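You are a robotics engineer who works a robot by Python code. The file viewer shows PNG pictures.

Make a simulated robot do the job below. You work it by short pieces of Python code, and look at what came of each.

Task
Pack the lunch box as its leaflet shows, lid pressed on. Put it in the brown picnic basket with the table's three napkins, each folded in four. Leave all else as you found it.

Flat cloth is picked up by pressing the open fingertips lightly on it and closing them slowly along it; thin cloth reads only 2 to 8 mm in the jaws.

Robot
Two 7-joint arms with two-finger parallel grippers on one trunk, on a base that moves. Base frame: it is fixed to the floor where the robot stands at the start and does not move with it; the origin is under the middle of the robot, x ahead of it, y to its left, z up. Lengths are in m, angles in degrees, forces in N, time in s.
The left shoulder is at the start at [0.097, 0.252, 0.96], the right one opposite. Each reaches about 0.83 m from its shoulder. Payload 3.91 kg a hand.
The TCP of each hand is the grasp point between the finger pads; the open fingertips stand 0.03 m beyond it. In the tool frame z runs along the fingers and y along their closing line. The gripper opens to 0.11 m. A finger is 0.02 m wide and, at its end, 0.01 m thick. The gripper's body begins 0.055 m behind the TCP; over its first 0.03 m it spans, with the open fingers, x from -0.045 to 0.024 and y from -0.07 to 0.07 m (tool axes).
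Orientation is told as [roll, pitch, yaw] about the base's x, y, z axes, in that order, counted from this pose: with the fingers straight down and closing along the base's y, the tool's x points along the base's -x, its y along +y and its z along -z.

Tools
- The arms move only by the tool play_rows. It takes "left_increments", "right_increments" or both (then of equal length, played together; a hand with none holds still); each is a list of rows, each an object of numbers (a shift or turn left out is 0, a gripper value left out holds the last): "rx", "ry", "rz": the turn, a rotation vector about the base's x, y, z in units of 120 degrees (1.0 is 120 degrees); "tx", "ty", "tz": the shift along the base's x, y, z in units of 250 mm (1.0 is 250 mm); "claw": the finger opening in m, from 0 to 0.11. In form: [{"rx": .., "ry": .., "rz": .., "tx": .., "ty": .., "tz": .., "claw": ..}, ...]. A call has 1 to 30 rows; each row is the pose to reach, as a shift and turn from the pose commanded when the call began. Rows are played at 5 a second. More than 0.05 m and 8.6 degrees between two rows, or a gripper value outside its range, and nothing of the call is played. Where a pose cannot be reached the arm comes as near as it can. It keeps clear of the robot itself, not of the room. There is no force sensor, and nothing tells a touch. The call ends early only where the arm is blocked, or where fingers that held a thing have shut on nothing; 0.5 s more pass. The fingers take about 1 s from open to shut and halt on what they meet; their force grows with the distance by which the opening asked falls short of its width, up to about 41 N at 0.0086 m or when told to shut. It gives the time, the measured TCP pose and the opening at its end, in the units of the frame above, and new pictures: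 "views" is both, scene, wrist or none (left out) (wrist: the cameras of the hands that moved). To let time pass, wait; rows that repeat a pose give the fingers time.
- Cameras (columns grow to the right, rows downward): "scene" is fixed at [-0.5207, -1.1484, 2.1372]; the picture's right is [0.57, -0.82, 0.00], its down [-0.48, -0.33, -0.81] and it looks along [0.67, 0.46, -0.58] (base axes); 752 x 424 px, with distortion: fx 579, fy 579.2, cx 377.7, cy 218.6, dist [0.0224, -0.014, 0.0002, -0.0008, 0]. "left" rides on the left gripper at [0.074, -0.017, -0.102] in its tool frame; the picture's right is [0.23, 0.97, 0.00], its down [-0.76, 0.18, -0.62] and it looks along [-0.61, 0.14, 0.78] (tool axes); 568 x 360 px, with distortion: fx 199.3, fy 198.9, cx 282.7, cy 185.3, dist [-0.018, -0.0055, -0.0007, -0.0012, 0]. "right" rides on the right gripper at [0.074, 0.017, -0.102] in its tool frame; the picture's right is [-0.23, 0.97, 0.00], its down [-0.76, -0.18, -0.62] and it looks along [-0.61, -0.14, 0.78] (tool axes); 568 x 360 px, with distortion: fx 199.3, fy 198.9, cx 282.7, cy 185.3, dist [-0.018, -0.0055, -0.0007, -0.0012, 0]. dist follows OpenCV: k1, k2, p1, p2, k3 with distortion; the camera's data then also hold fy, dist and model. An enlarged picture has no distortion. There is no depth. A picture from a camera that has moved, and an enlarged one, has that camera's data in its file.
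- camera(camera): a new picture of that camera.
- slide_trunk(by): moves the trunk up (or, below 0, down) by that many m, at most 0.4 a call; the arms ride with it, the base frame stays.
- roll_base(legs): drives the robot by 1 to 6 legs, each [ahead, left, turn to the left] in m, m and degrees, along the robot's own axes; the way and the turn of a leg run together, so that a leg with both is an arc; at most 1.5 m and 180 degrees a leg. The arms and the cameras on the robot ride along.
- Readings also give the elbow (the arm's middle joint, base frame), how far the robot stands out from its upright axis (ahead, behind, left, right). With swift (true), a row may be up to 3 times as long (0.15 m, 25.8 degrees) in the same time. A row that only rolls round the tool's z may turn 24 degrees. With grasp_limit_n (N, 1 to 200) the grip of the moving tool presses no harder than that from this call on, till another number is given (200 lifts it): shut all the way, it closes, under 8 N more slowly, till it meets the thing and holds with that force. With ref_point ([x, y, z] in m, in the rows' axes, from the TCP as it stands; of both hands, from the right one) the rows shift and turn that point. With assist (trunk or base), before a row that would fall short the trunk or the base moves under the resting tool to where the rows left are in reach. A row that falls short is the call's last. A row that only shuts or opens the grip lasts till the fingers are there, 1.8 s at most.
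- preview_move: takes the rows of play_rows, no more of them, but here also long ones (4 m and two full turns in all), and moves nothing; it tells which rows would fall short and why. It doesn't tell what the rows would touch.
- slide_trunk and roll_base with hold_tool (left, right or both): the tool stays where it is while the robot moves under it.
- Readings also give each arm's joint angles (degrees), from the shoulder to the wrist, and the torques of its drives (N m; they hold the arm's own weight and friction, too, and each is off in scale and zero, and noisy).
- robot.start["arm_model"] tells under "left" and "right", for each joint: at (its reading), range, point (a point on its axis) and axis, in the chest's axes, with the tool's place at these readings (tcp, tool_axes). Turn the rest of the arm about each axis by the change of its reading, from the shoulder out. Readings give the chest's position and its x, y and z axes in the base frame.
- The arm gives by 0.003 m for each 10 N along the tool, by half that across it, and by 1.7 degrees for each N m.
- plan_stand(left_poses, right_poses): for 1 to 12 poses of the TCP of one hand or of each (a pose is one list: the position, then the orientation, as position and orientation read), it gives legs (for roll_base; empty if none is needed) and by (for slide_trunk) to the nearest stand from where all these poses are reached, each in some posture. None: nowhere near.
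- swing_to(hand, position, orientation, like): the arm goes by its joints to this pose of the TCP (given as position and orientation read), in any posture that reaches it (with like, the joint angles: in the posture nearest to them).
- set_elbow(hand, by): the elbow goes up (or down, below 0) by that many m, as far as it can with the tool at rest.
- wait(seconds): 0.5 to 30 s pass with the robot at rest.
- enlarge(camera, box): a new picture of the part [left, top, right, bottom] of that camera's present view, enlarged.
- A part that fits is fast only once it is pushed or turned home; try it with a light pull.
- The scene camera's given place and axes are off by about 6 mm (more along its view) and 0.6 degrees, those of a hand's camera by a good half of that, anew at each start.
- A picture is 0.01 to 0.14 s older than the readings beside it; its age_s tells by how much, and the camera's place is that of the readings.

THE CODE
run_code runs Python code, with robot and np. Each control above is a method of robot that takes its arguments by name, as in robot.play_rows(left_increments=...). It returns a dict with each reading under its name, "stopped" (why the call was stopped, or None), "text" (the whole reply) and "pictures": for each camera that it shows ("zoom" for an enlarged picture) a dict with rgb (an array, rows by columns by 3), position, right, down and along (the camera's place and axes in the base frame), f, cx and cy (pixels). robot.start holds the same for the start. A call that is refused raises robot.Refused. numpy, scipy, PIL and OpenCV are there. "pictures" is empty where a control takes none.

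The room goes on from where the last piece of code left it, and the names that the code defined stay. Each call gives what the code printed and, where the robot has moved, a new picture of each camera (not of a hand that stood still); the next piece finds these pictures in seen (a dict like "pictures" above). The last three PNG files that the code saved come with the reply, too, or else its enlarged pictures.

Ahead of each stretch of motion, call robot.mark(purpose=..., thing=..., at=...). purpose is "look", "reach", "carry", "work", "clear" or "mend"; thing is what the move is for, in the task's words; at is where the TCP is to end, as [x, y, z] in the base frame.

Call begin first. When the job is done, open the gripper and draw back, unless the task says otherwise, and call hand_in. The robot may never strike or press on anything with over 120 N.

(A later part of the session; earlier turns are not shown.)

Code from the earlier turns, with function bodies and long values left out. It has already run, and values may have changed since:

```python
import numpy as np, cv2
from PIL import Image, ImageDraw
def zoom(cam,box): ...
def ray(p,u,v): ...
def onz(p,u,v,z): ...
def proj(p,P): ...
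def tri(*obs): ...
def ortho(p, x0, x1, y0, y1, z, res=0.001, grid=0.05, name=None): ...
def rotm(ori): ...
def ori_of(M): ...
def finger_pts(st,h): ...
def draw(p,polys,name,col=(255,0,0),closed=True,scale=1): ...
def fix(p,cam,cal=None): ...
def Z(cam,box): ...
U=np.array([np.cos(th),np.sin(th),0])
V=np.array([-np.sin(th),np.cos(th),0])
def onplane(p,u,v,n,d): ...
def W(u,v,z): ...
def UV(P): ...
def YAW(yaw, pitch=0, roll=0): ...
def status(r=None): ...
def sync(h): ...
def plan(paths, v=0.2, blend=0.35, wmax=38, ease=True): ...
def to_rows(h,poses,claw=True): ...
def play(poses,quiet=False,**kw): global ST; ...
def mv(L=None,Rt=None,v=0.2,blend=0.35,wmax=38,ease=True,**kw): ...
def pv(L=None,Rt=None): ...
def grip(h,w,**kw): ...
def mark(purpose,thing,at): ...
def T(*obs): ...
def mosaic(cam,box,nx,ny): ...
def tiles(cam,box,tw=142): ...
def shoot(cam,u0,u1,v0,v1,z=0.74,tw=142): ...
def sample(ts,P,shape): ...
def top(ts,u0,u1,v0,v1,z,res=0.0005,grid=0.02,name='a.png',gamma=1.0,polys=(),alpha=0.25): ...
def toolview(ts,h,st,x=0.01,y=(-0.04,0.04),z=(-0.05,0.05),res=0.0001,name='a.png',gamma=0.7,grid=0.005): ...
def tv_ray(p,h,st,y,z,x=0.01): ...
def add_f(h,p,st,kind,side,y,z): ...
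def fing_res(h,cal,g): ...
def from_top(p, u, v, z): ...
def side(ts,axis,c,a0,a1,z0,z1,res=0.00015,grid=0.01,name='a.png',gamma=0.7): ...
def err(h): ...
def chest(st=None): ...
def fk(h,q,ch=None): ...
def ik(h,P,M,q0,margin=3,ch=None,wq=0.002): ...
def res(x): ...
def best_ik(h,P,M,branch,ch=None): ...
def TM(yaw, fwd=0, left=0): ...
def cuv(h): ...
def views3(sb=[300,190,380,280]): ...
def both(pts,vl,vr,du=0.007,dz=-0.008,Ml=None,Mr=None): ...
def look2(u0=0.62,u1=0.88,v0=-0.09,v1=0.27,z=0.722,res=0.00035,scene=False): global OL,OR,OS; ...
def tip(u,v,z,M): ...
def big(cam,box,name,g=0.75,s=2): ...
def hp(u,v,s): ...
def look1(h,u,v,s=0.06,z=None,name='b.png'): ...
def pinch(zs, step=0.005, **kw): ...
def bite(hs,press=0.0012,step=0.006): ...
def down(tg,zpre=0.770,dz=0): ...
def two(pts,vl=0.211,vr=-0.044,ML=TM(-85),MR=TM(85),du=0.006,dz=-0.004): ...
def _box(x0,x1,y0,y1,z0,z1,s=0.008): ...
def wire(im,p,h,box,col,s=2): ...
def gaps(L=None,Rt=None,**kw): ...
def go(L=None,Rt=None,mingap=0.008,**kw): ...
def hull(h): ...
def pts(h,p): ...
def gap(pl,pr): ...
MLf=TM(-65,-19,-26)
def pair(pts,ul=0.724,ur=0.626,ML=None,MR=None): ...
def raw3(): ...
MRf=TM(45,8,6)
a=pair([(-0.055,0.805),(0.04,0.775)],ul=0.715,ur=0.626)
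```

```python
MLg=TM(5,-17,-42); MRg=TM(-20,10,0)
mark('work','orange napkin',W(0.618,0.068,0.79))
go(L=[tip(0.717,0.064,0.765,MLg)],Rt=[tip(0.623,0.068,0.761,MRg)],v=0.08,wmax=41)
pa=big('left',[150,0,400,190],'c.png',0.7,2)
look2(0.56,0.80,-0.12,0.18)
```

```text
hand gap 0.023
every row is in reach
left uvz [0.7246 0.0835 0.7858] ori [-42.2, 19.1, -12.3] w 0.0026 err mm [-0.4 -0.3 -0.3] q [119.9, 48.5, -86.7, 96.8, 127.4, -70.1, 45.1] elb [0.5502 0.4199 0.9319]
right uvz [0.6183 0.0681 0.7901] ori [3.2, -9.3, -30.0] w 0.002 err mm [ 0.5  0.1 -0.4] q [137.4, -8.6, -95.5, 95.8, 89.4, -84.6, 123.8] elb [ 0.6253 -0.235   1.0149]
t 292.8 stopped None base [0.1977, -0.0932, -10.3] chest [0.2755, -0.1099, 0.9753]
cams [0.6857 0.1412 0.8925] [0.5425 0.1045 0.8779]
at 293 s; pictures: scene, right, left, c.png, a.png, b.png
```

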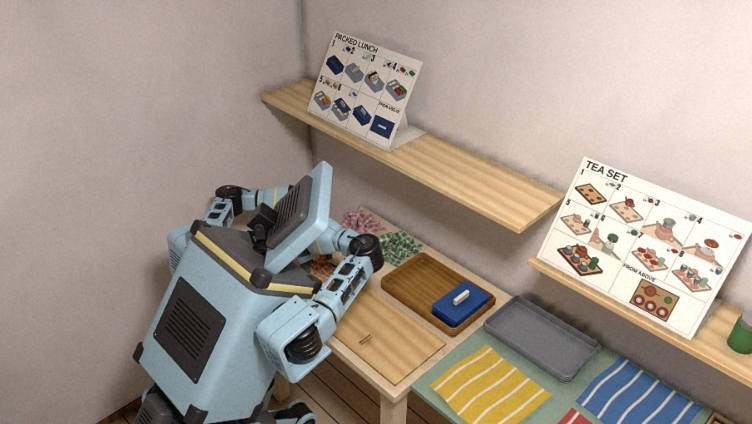

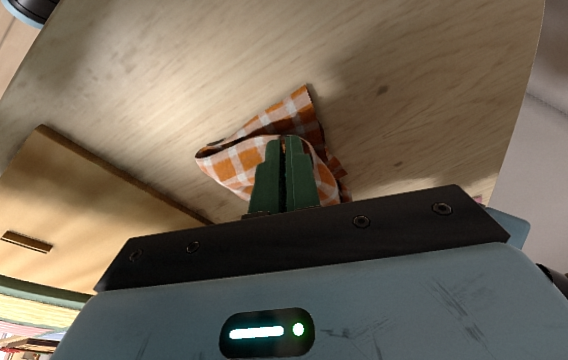

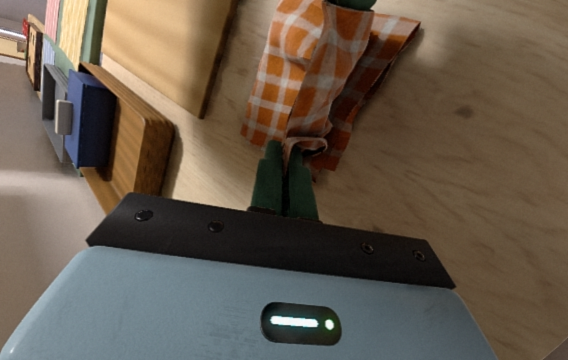

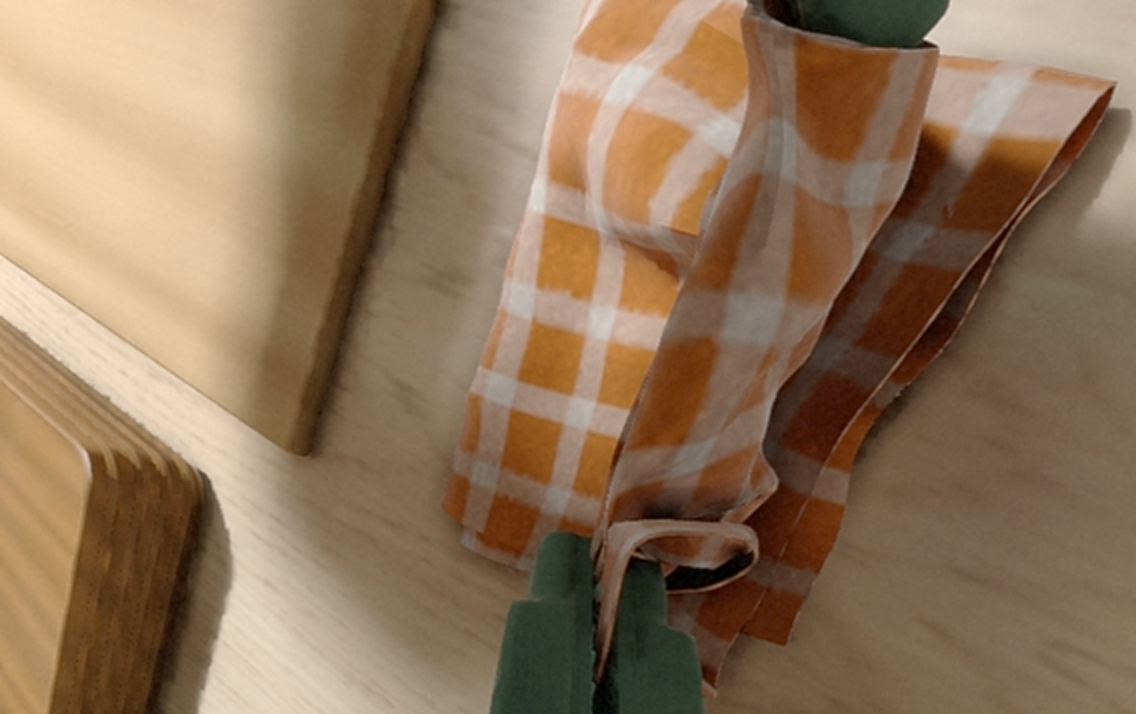

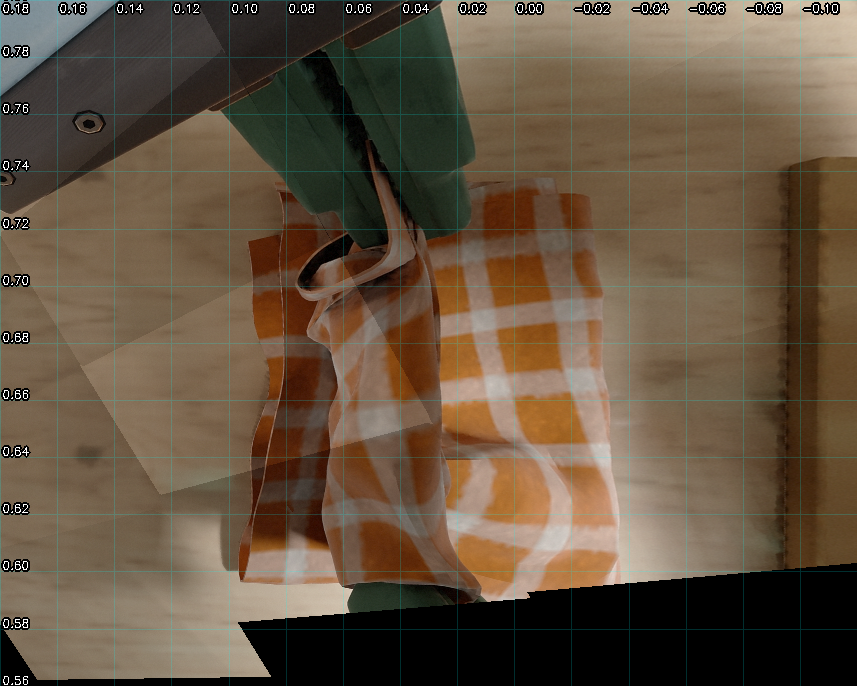

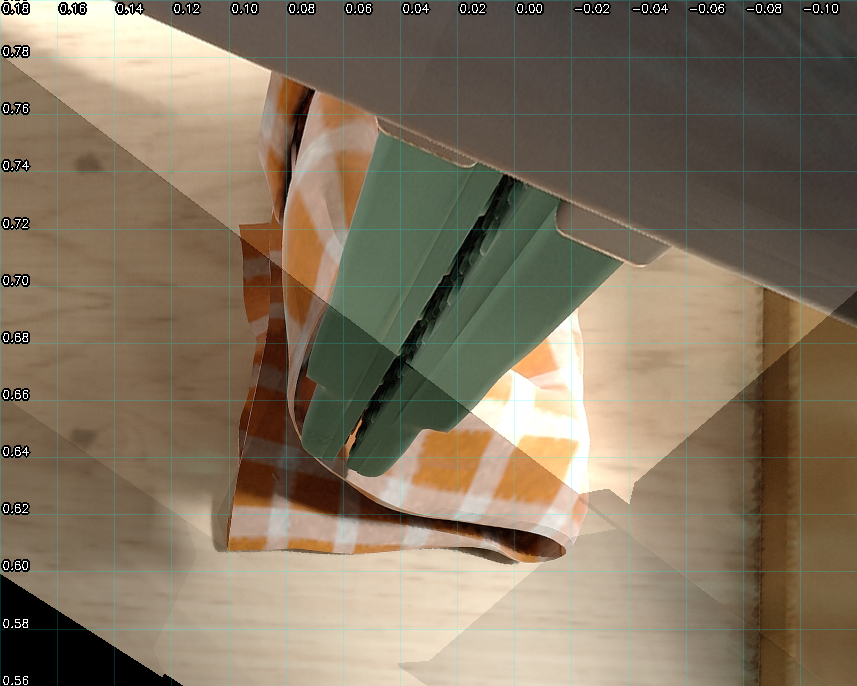

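```python
MLh=TM(0,-21,-25); MRh=TM(-5,12,0)
mark('mend','orange napkin',W(0.618,-0.06,0.845))
go(**pair([(0.02,0.84),(-0.035,0.872),(-0.065,0.82)],ul=0.717,ur=0.622,ML=MLh,MR=MRh),v=0.10)
pa=big('left',[150,0,400,190],'c.png',0.7,2)
look2(0.56,0.80,-0.12,0.18)
```

```text
hand gap 0.024
every row is in reach
left uvz [ 0.7269 -0.0526  0.8445] ori [-26.2, 20.3, -14.8] w 0.0026 err mm [-0.5  0.  -0.8] q [133.1, 22.0, -90.8, 84.6, 125.2, -79.2, 60.6] elb [0.6268 0.2862 0.9929]
right uvz [ 0.6161 -0.0619  0.8452] ori [1.1, -11.9, -14.9] w 0.002 err mm [ 0.3  0.1 -0.1] q [142.4, 14.2, -90.5, 119.3, 92.3, -88.7, 109.6] elb [ 0.6231 -0.3663  1.0458]
t 295.7 stopped None base [0.1977, -0.0932, -10.3] chest [0.2755, -0.1098, 0.9755]
cams [ 0.6946 -0.0197  0.9635] [ 0.5294 -0.0429  0.9284]
at 296 s; pictures: scene, right, left, c.png, a.png, b.png
```

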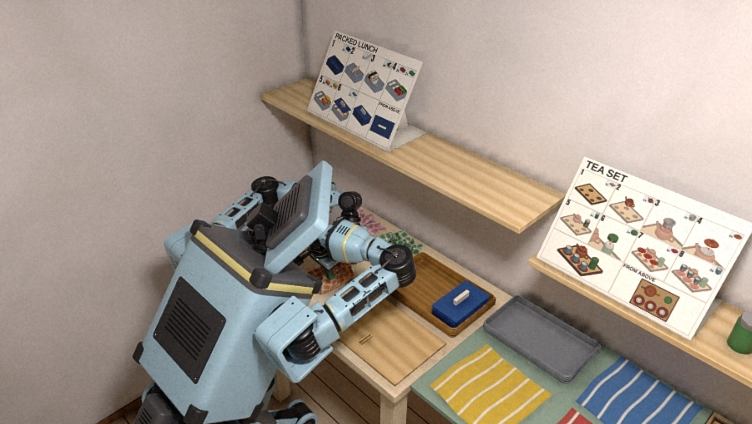

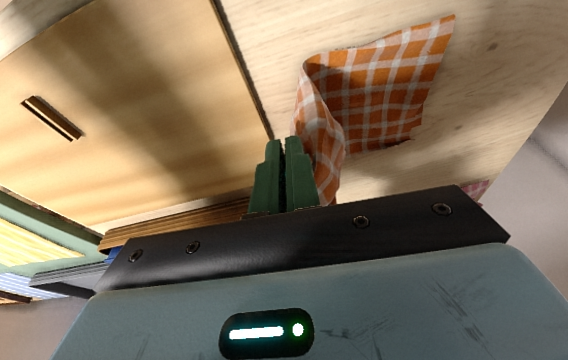

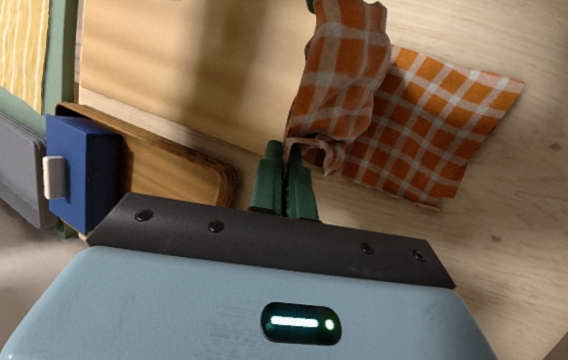

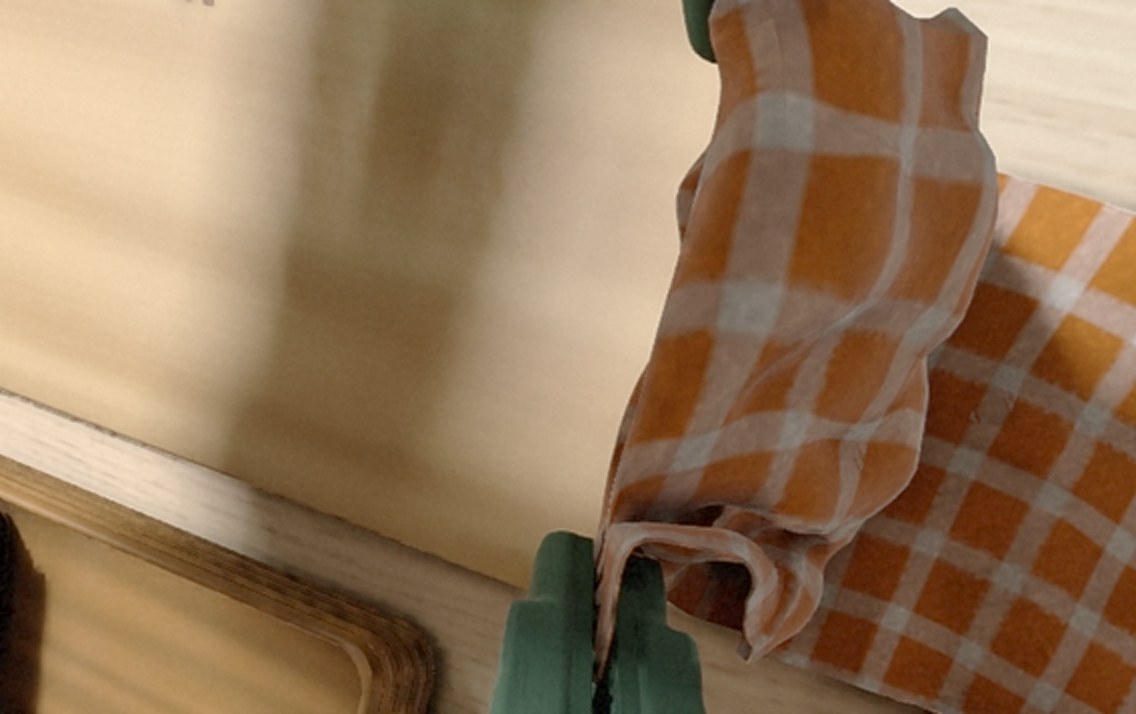

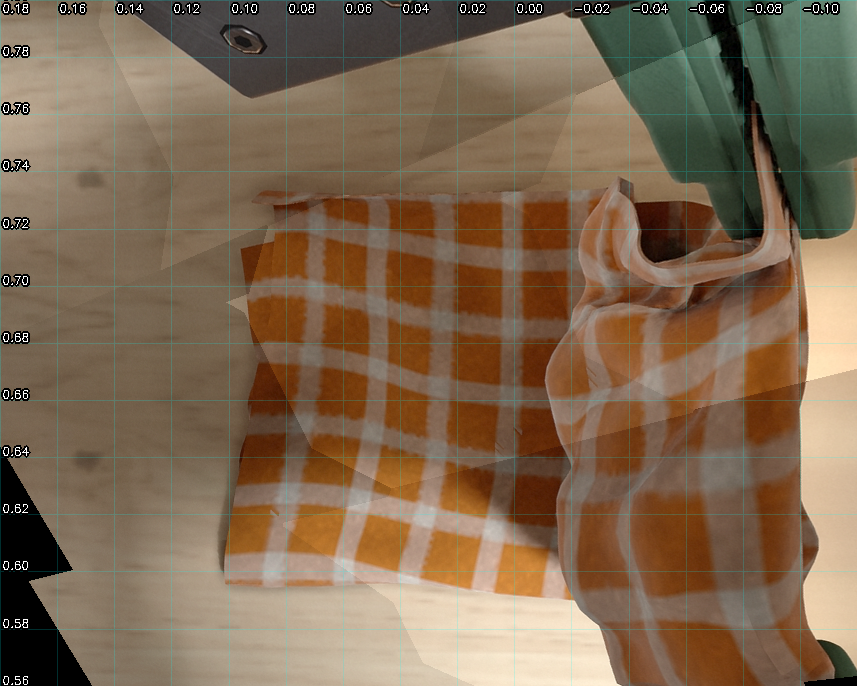

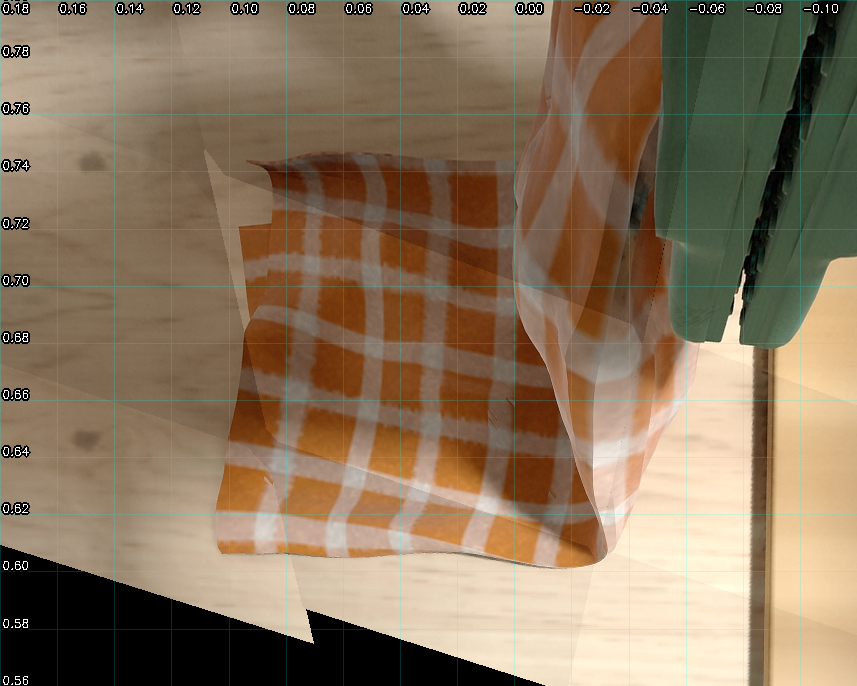

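```python
MLg=TM(0,-20,-42); MRg=TM(-5,12,-18)
mark('work','orange napkin',W(0.616,0.03,0.80))
a=pair([(-0.025,0.822),(0.02,0.785)],ul=0.717,ur=0.622,ML=MLg,MR=MRg)
a['L'][0]=tip(0.717,-0.025,0.822,TM(0,-20,-34)); a['Rt'][0]=tip(0.622,-0.022,0.818,TM(-5,12,-9))
go(**a,v=0.08)
pa=big('left',[150,0,400,190],'c.png',0.7,2)
look2(0.56,0.80,-0.12,0.18)
```

```text
hand gap 0.026
right hand would fall short: row 2 (row 2: the arm would meet the robot's body; short by 0.02 m and 3.0 degrees; the last pose is in reach with the trunk moved by 0.05 m; with assist the robot looks for a place from which the rows are in reach)
Traceback (most recent call last):
  File "code128", line 5, in <module>
    go(**a,v=0.08)
    ~~^^^^^^^^^^^^
  File "code117", line 15, in go
    if 'short' in t['text']: raise RuntimeError('not in reach')
                             ^^^^^^^^^^^^^^^^^^^^^^^^^^^^^^^^^^
RuntimeError: not in reach
at 296 s; pictures: scene
```

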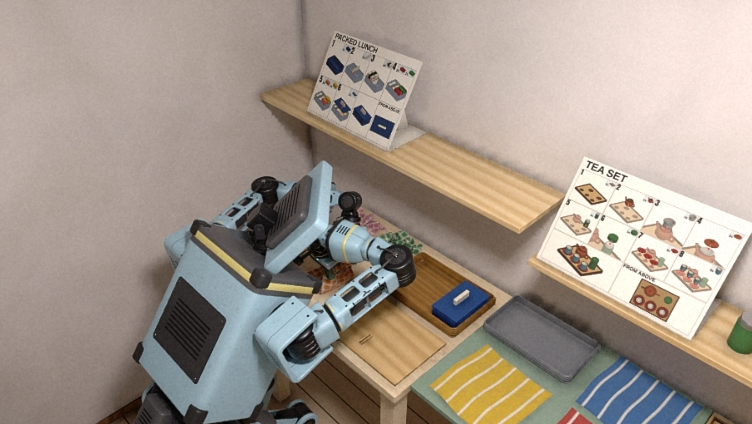

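```python
MRg=TM(-5,12,-11)
a=pair([(-0.025,0.822),(0.02,0.785)],ul=0.717,ur=0.622,ML=MLg,MR=MRg)
a['L'][0]=tip(0.717,-0.025,0.822,TM(0,-20,-34)); a['Rt'][0]=tip(0.622,-0.022,0.818,TM(-5,12,-6))
go(**a,v=0.08)
pa=big('left',[150,0,400,190],'c.png',0.7,2)
look2(0.56,0.80,-0.12,0.18)
```

```text
hand gap 0.03
every row is in reach
left uvz [0.7267 0.0395 0.8052] ori [-43.6, 18.0, -17.4] w 0.0026 err mm [ 0.3 -0.2 -0.4] q [121.3, 41.9, -85.7, 94.3, 128.2, -70.8, 45.0] elb [0.5752 0.3898 0.937 ]
right uvz [0.616  0.0289 0.8091] ori [-10.3, -12.7, -13.8] w 0.002 err mm [ 0.2  0.2 -0.7] q [141.5, -8.4, -96.5, 97.7, 93.9, -93.6, 109.2] elb [ 0.6206 -0.2369  1.0389]
t 297.7 stopped None base [0.1977, -0.0932, -10.3] chest [0.2751, -0.1094, 0.9765]
cams [0.6907 0.1028 0.9098] [0.5304 0.0654 0.887 ]
at 298 s; pictures: scene, right, left, c.png, a.png, b.png
```

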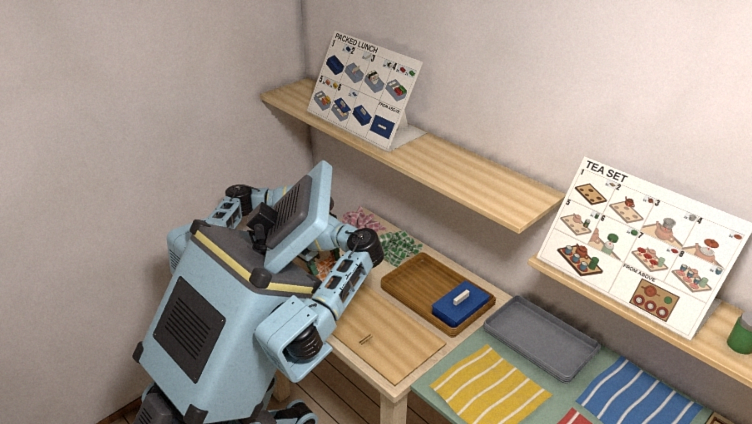

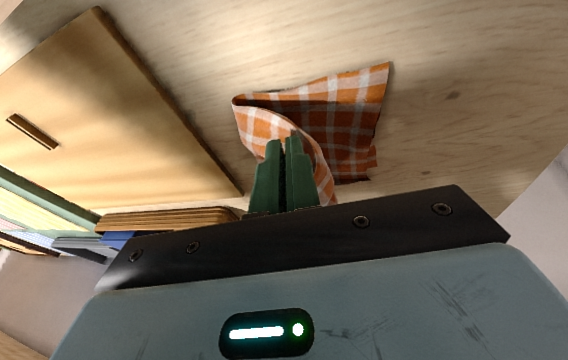

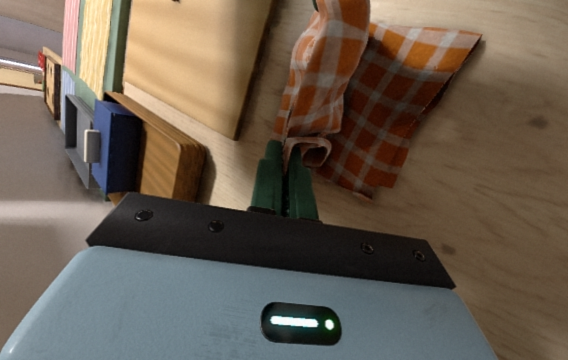

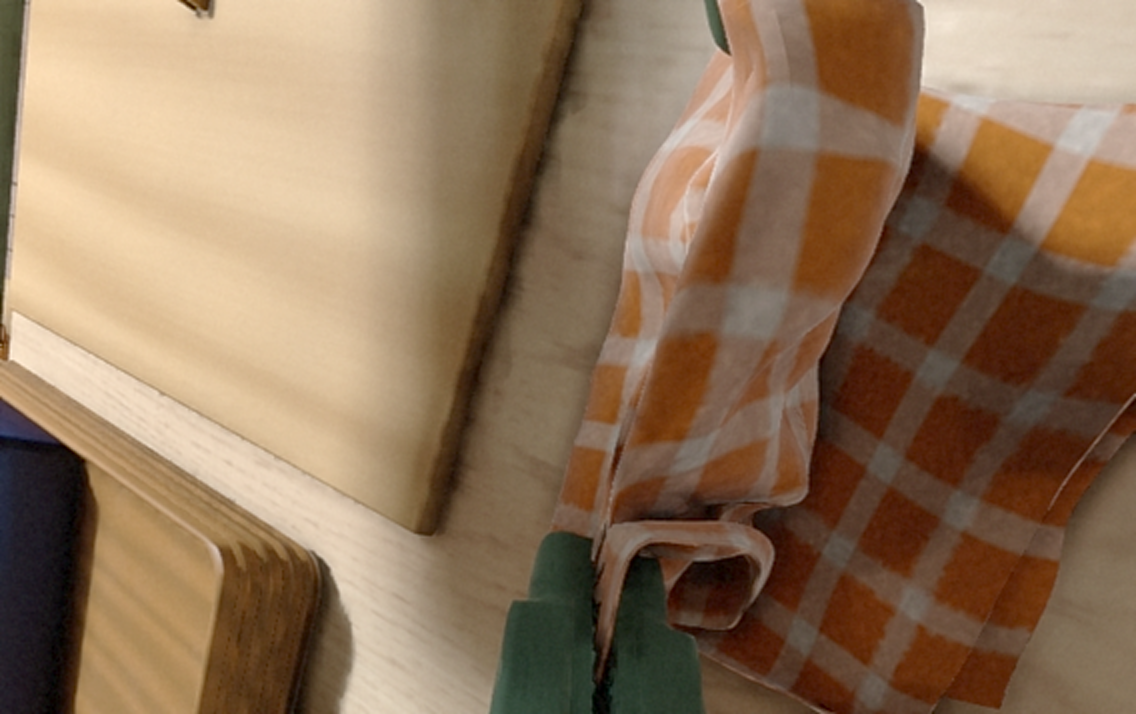

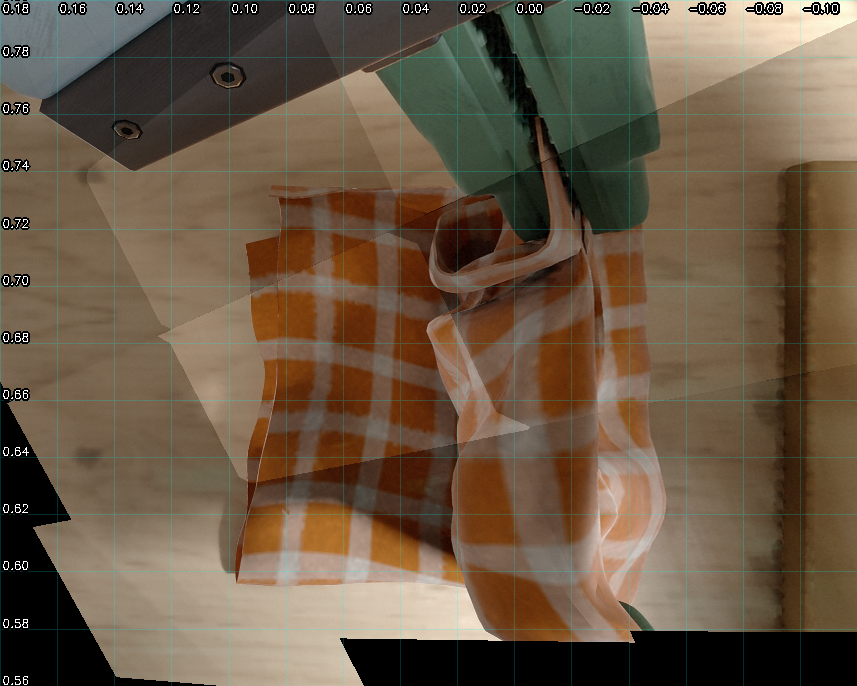

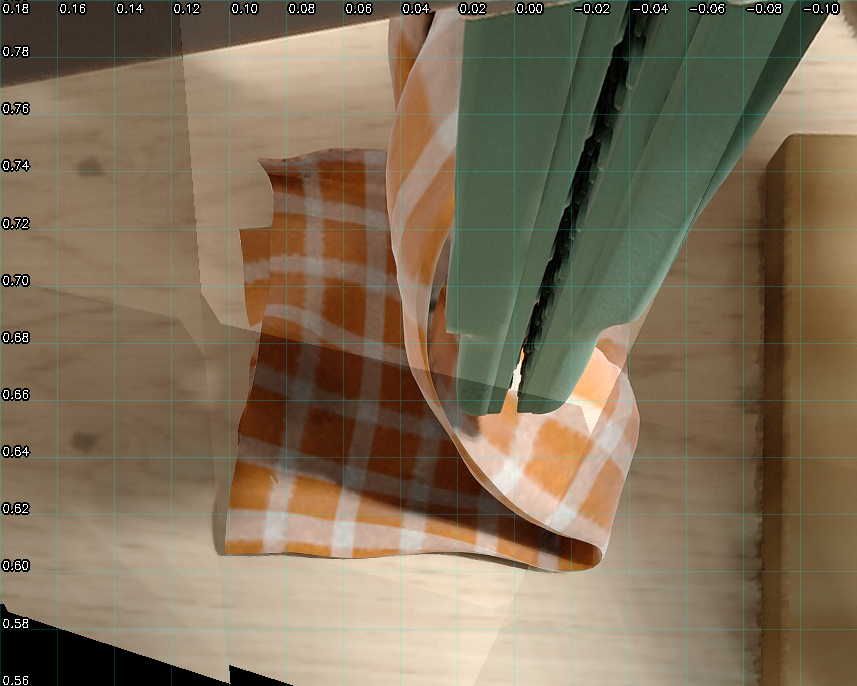

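```python
mark('work','orange napkin',W(0.616,0.043,0.805))
go(L=[tip(0.717,0.035,0.787,MLg)+(0.022,)],Rt=[tip(0.622,0.038,0.775,TM(-5,12,-6))+(0.022,)],v=0.03)
pa=big('left',[150,0,400,190],'c.png',0.7,2)
look2(0.56,0.80,-0.12,0.18)
```

```text
hand gap 0.033
every row is in reach
left uvz [0.727  0.0543 0.8077] ori [-43.6, 17.9, -17.3] w 0.0226 err mm [ 0.7 -0.4  0.1] q [121.1, 43.8, -85.1, 94.5, 128.6, -72.2, 44.0] elb [0.5684 0.3988 0.9369]
right uvz [0.6157 0.0412 0.8043] ori [-4.9, -12.3, -14.1] w 0.022 err mm [-0.1  0.1  0.1] q [139.9, -7.4, -95.7, 98.8, 91.0, -89.8, 109.8] elb [ 0.6235 -0.2415  1.0311]
t 298.9 stopped None base [0.1977, -0.0932, -10.3] chest [0.2751, -0.1097, 0.9765]
cams [0.6908 0.1177 0.9123] [0.5297 0.0691 0.8852]
at 299 s; pictures: scene, right, left, c.png, a.png, b.png
```

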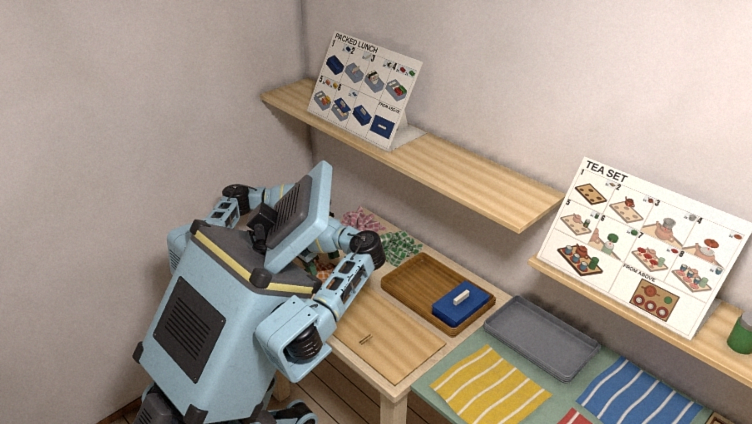

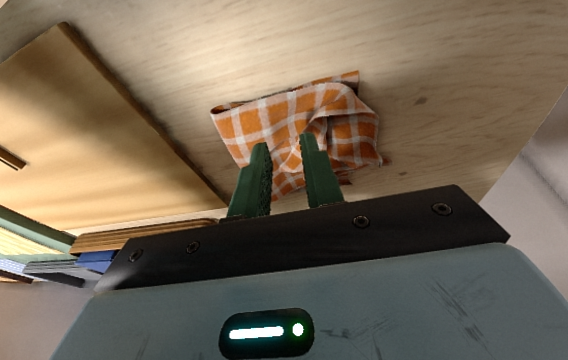

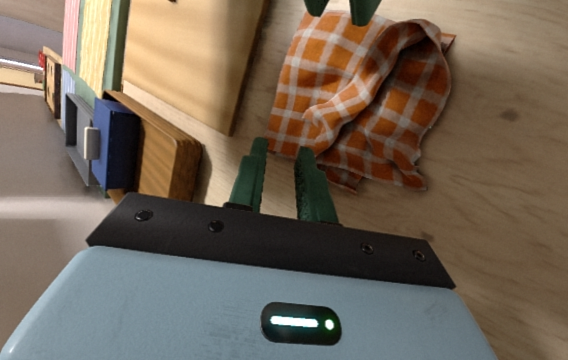

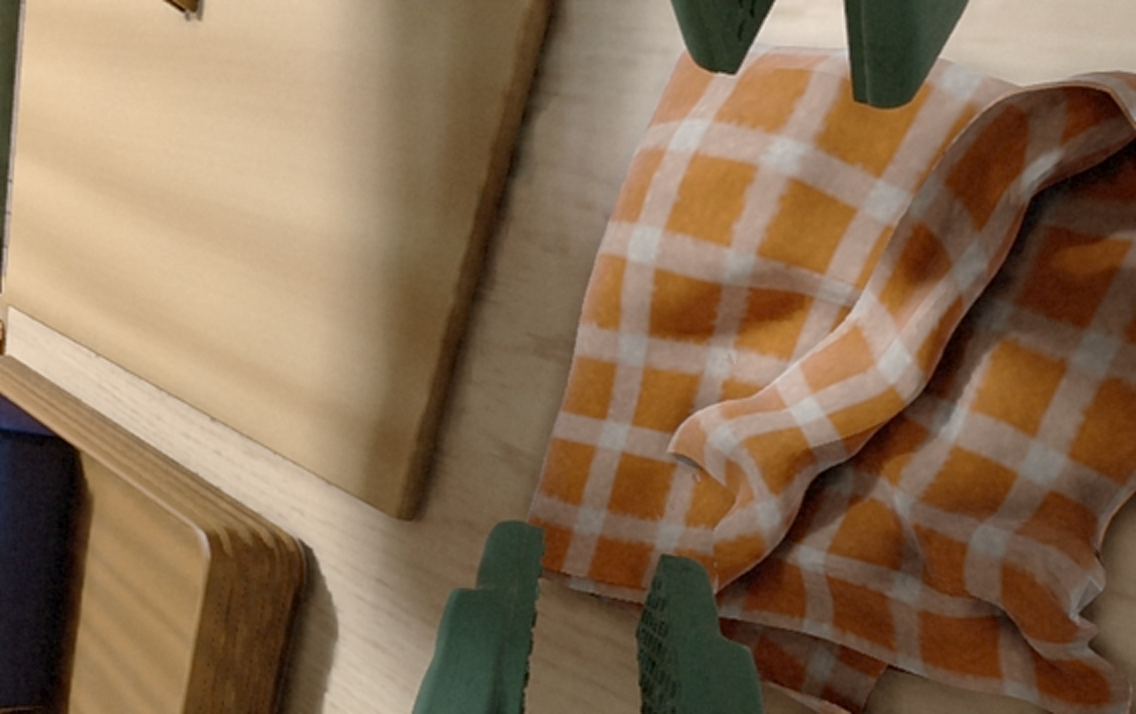

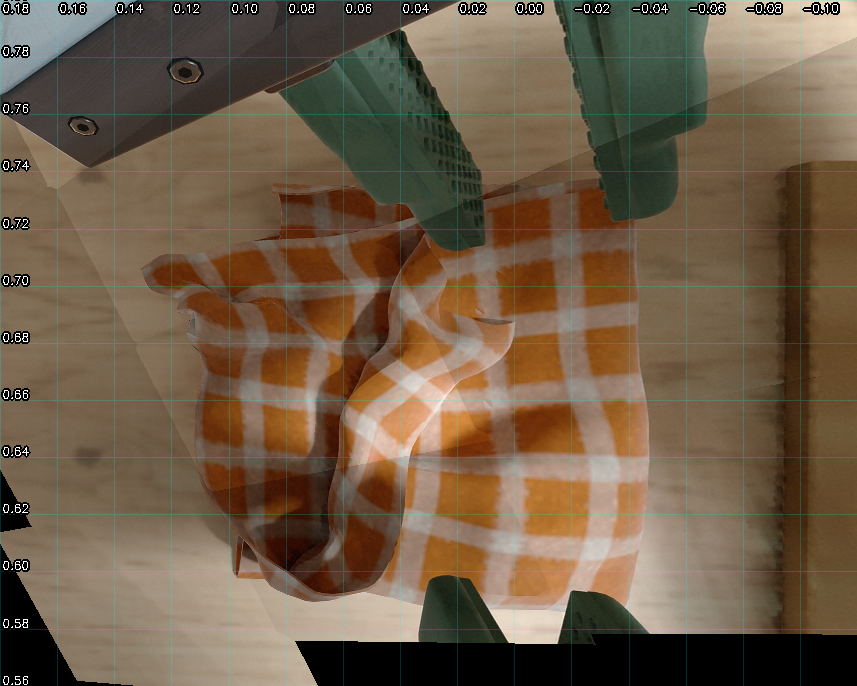

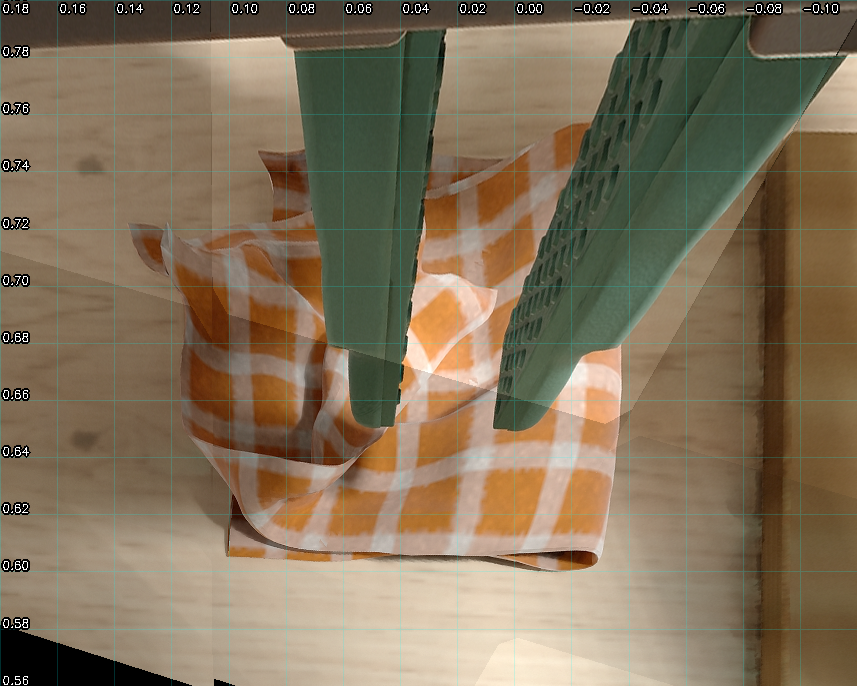

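```python
pa=big('left',[270,10,460,200],'a.png',0.7,2)
pb=big('right',[230,60,400,200],'b.png',0.7,2)
pc=big('scene',[300,255,345,300],'c.png',0.8,1.5)
```

```text
at 299 s; pictures: a.png, b.png, c.png
```

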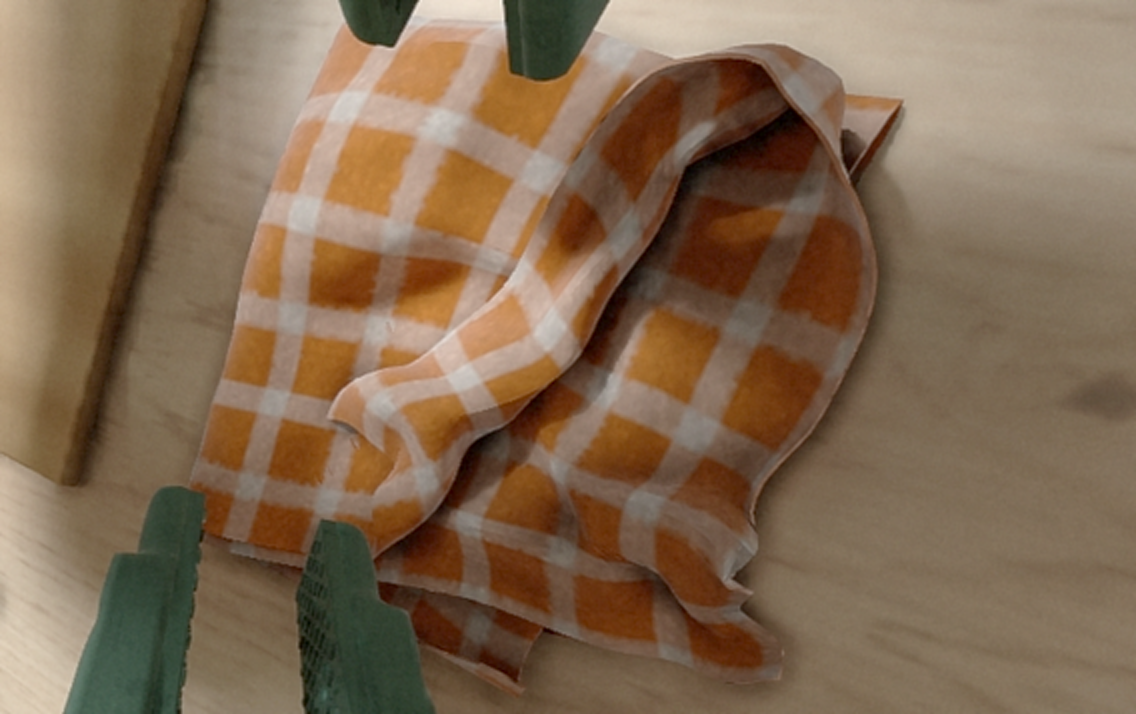

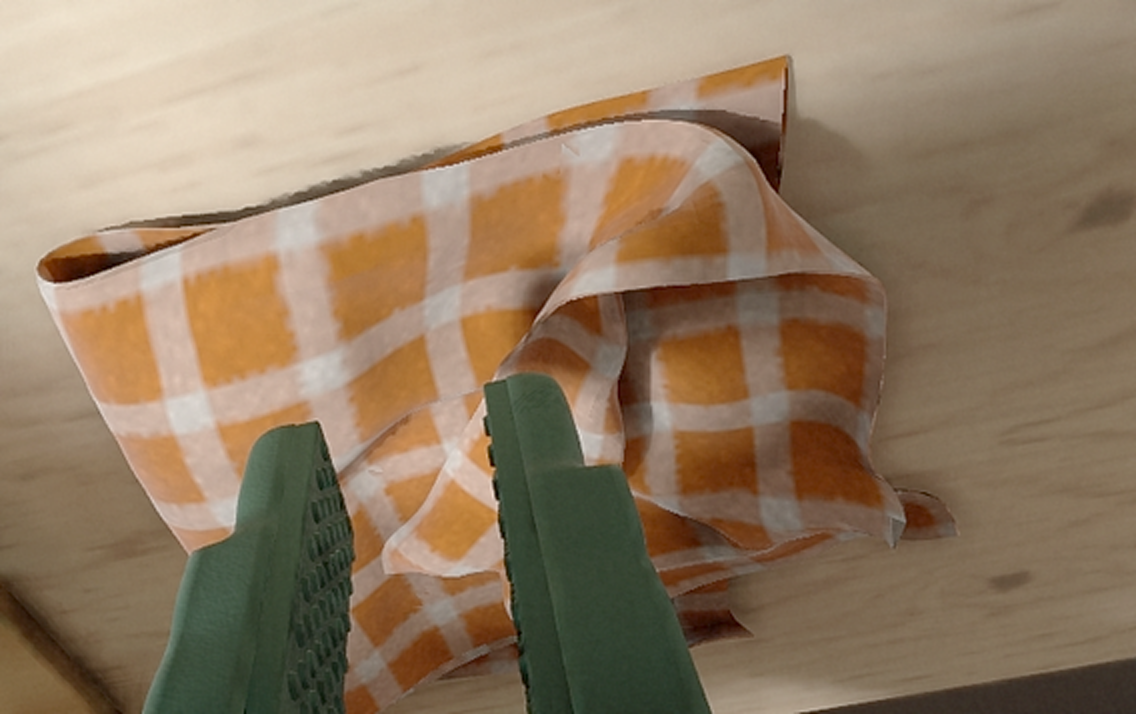

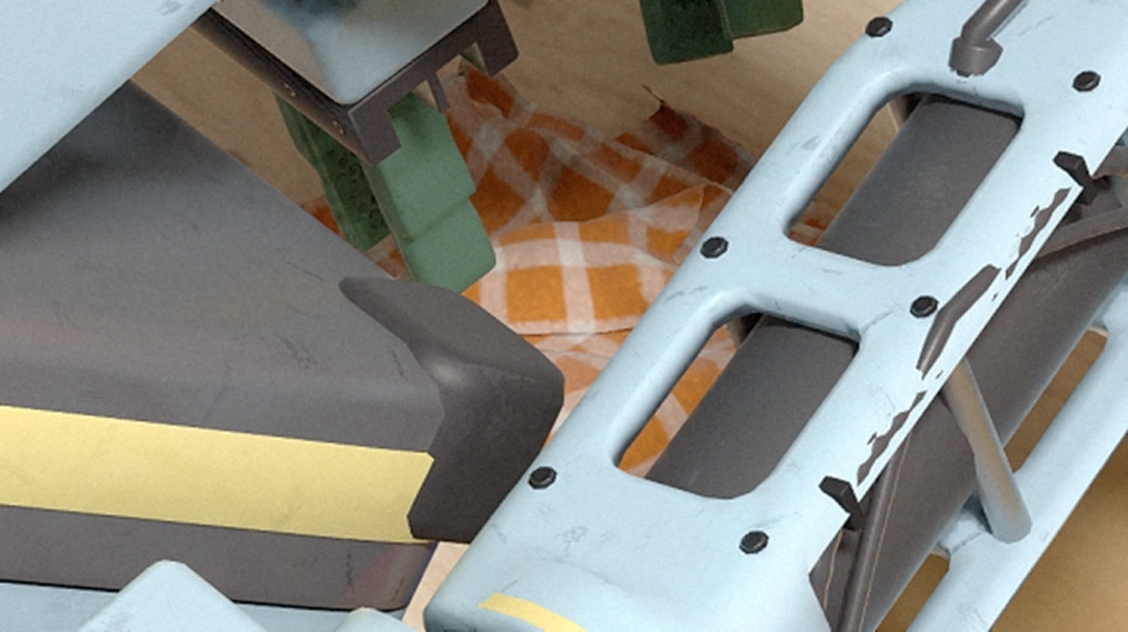

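```python
def shifted(p,du=-0.008,dv=-0.003,dz=0.004):
    q=dict(p); q['position']=np.array(p['position'])+du*U+dv*V+np.array([0,0,dz]); return q
pbs=shifted(pb)
for nm,a,b in (('tip',(330,420),(385,570)),('inner',(778,680),(955,535)),('nl',(903,100),(788,57)),('far',(522,693),(753,635)),('tent',(690,58),(600,288)),('cross',(550,328),(610,355)),('cross2',(695,138),(605,358)),('cross3',(465,378),(600,450)),('in1',(697,430),(762,410)),('in2',(748,322),(760,305)),('top1',(440,128),(325,370)),('top2',(540,175),(450,310)),('top3',(345,105),(190,410))):
    print(nm,T((pa,*hp(*a,2)),(pbs,*hp(*b,2))))
```

```text
tip (array([0.6873, 0.0044, 0.7275]), array([0.3, 0.3]))
inner (array([0.7053, 0.1295, 0.7328]), array([0.5, 0.5]))
nl (array([0.5988, 0.0977, 0.7241]), array([0.3, 0.3]))
far (array([0.7321, 0.0862, 0.7307]), array([0.1, 0.1]))
tent (array([0.6095, 0.0656, 0.7544]), array([0.6, 0.6]))
cross (array([0.6485, 0.0584, 0.7232]), array([6.5, 6.5]))
cross2 (array([0.6217, 0.0682, 0.7532]), array([4.6, 4.6]))
cross3 (array([0.6649, 0.0508, 0.7341]), array([9.4, 9.4]))
in1 (array([0.6638, 0.0922, 0.7268]), array([0.8, 0.8]))
in2 (array([0.6407, 0.0919, 0.7252]), array([0.3, 0.3]))
top1 (array([0.6195, 0.0158, 0.7432]), array([0.6, 0.6]))
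top2 (array([0.6217, 0.0381, 0.7314]), array([0.4, 0.4]))
top3 (array([ 0.6184, -0.0095,  0.7467]), array([0.7, 0.7]))
at 299 s; pictures: none, as the robot has not moved
```

```python
MS=TM(-10,4,22)
mark('mend','orange napkin',W(0.70,0.04,0.76))
go(L=[tip(0.745,0.10,0.80,TM(-20,-18,-30))+(0.04,),tip(0.77,0.15,0.80,TM(-45,-15,-22))+(0.06,),tip(0.77,0.16,0.80,TM(-60,-15,-18)),tip(0.77,0.165,0.80,TM(-80,-15,-15)),tip(0.77,0.17,0.80,TM(-95,-15,-15))],
   Rt=[tip(0.66,0.0,0.775,TM(-8,8,10))+(0.012,),tip(0.688,-0.015,0.745,MS),tip(0.688,-0.012,0.730,MS),tip(0.691,0.02,0.731,MS),tip(0.697,0.05,0.736,MS)],v=[0.12,0.12,0.04,0.05,0.06],wmax=42)
pa=big('left',[150,20,400,210],'c.png',0.7,2)
look2(0.56,0.80,-0.10,0.20)
```

```text
hand gap 0.044
every row is in reach
left uvz [0.7782 0.1778 0.8282] ori [-13.9, -16.1, -103.0] w 0.0603 err mm [0.6 0.2 0.2] q [126.2, 43.2, -80.2, 82.4, 109.0, -99.9, -52.2] elb [0.5719 0.3963 0.961 ]
right uvz [0.6948 0.0395 0.763 ] ori [22.1, 0.1, -19.6] w 0.011 err mm [-0.2  0.7 -0.7] q [125.5, 8.9, -91.6, 96.2, 85.0, -66.3, 97.2] elb [ 0.637  -0.3365  0.9489]
t 302.4 stopped None base [0.1977, -0.0932, -10.3] chest [0.2756, -0.1096, 0.9755]
cams [0.7925 0.2758 0.9078] [0.6231 0.0263 0.861 ]
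at 302 s; pictures: scene, right, left, c.png, a.png, b.png
```

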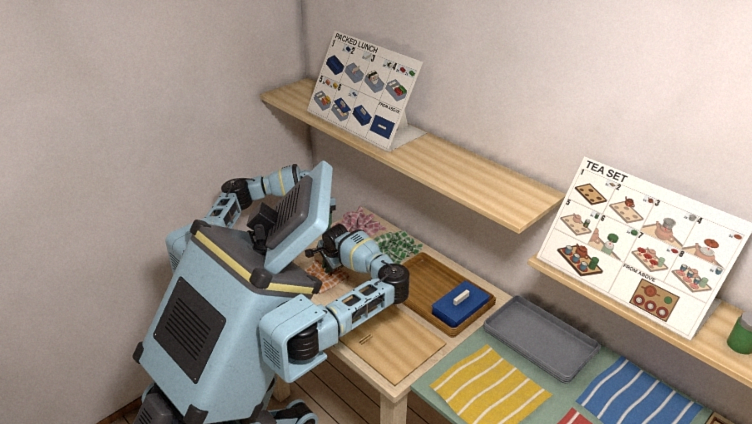

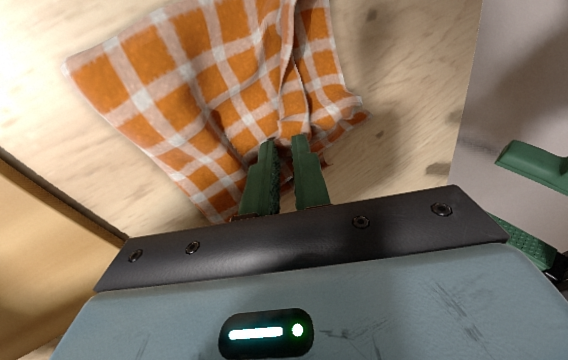

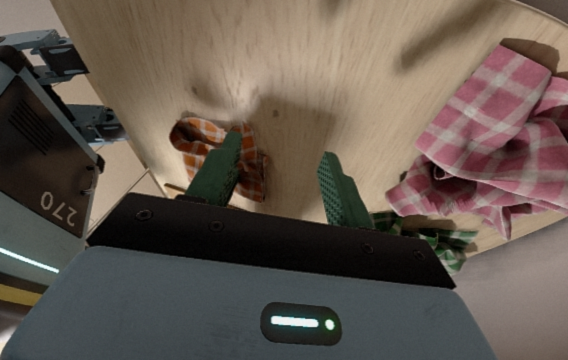

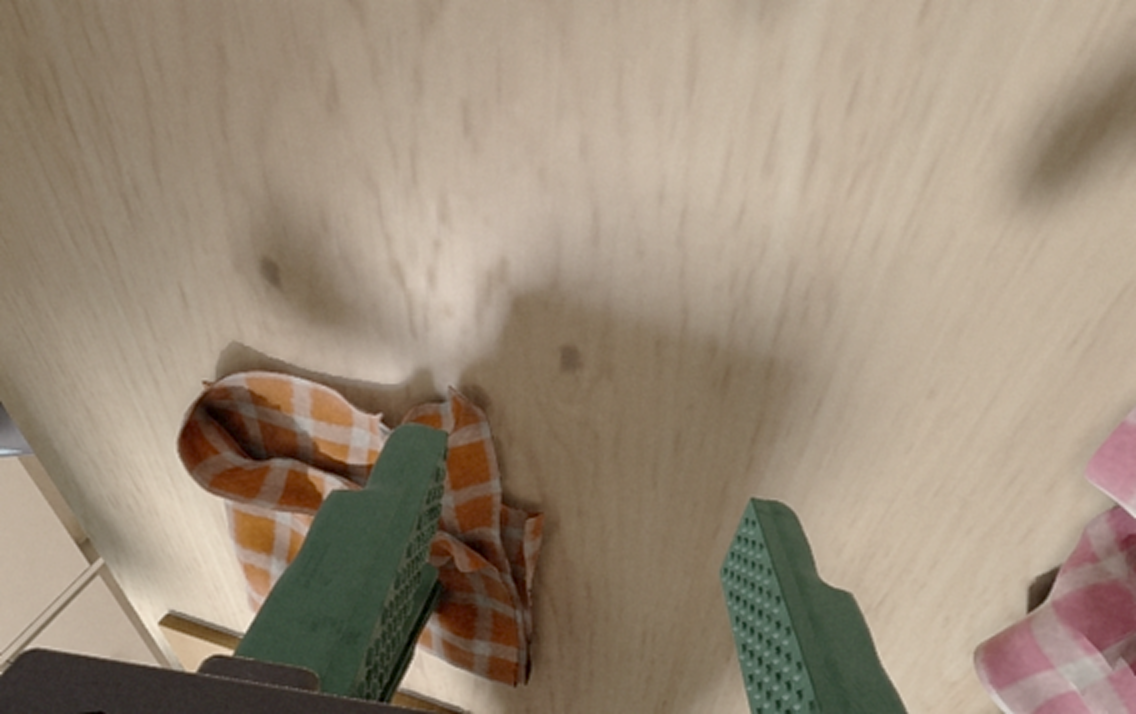

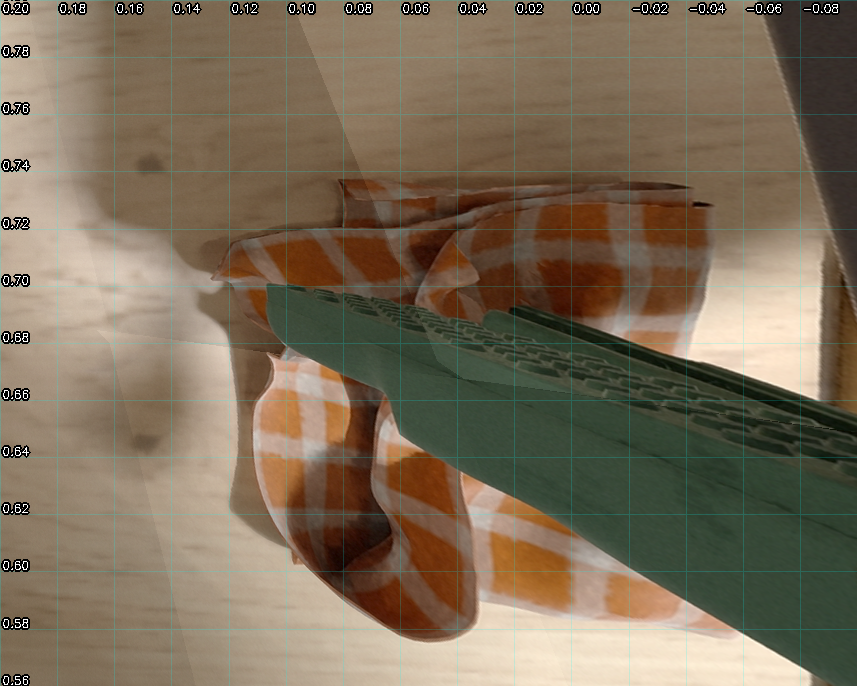

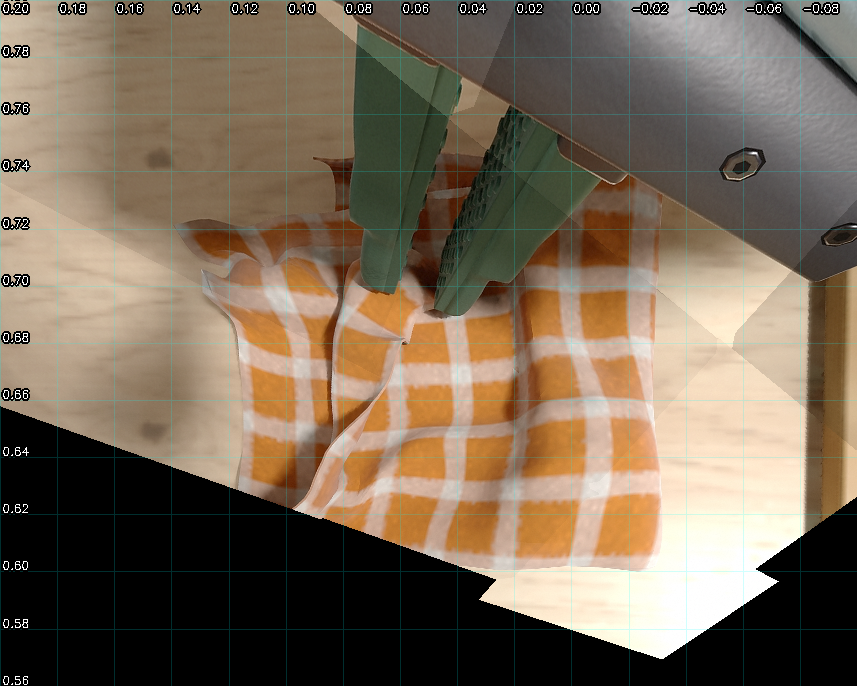

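```python
mark('mend','orange napkin',W(0.64,0.11,0.82))
go(Rt=[tip(0.703,0.098,0.735,MS),tip(0.695,0.125,0.755,MS),tip(0.64,0.115,0.79,TM(-30,8,14))+(0.04,)],L=[tip(0.78,0.17,0.80,TM(-115,-15,-15)),tip(0.78,0.165,0.80,TM(-130,-15,-12)),tip(0.765,0.145,0.80,TM(-135,-10,-8))+(0.075,)],v=[0.06,0.08,0.12],wmax=42)
pa=big('left',[190,70,400,220],'c.png',0.7,2)
look2(0.56,0.80,-0.10,0.20)
```

```text
hand gap 0.047
every row is in reach
left uvz [0.7706 0.1496 0.8296] ori [-1.4, -12.5, -144.8] w 0.0754 err mm [0.4 0.4 0.3] q [126.2, 40.5, -79.1, 89.3, 101.5, -100.2, -83.8] elb [0.581  0.3836 0.963 ]
right uvz [0.6361 0.1076 0.8179] ori [16.3, -0.1, -39.7] w 0.0403 err mm [ 0.2 -0.2 -0.9] q [134.5, -6.5, -90.0, 93.3, 86.1, -76.3, 130.5] elb [ 0.6291 -0.2464  1.0031]
t 305.1 stopped None base [0.1977, -0.0932, -10.3] chest [0.2755, -0.1097, 0.9761]
cams [0.8272 0.225  0.9148] [0.569  0.1289 0.9174]
at 305 s; pictures: scene, right, left, c.png, a.png, b.png
```

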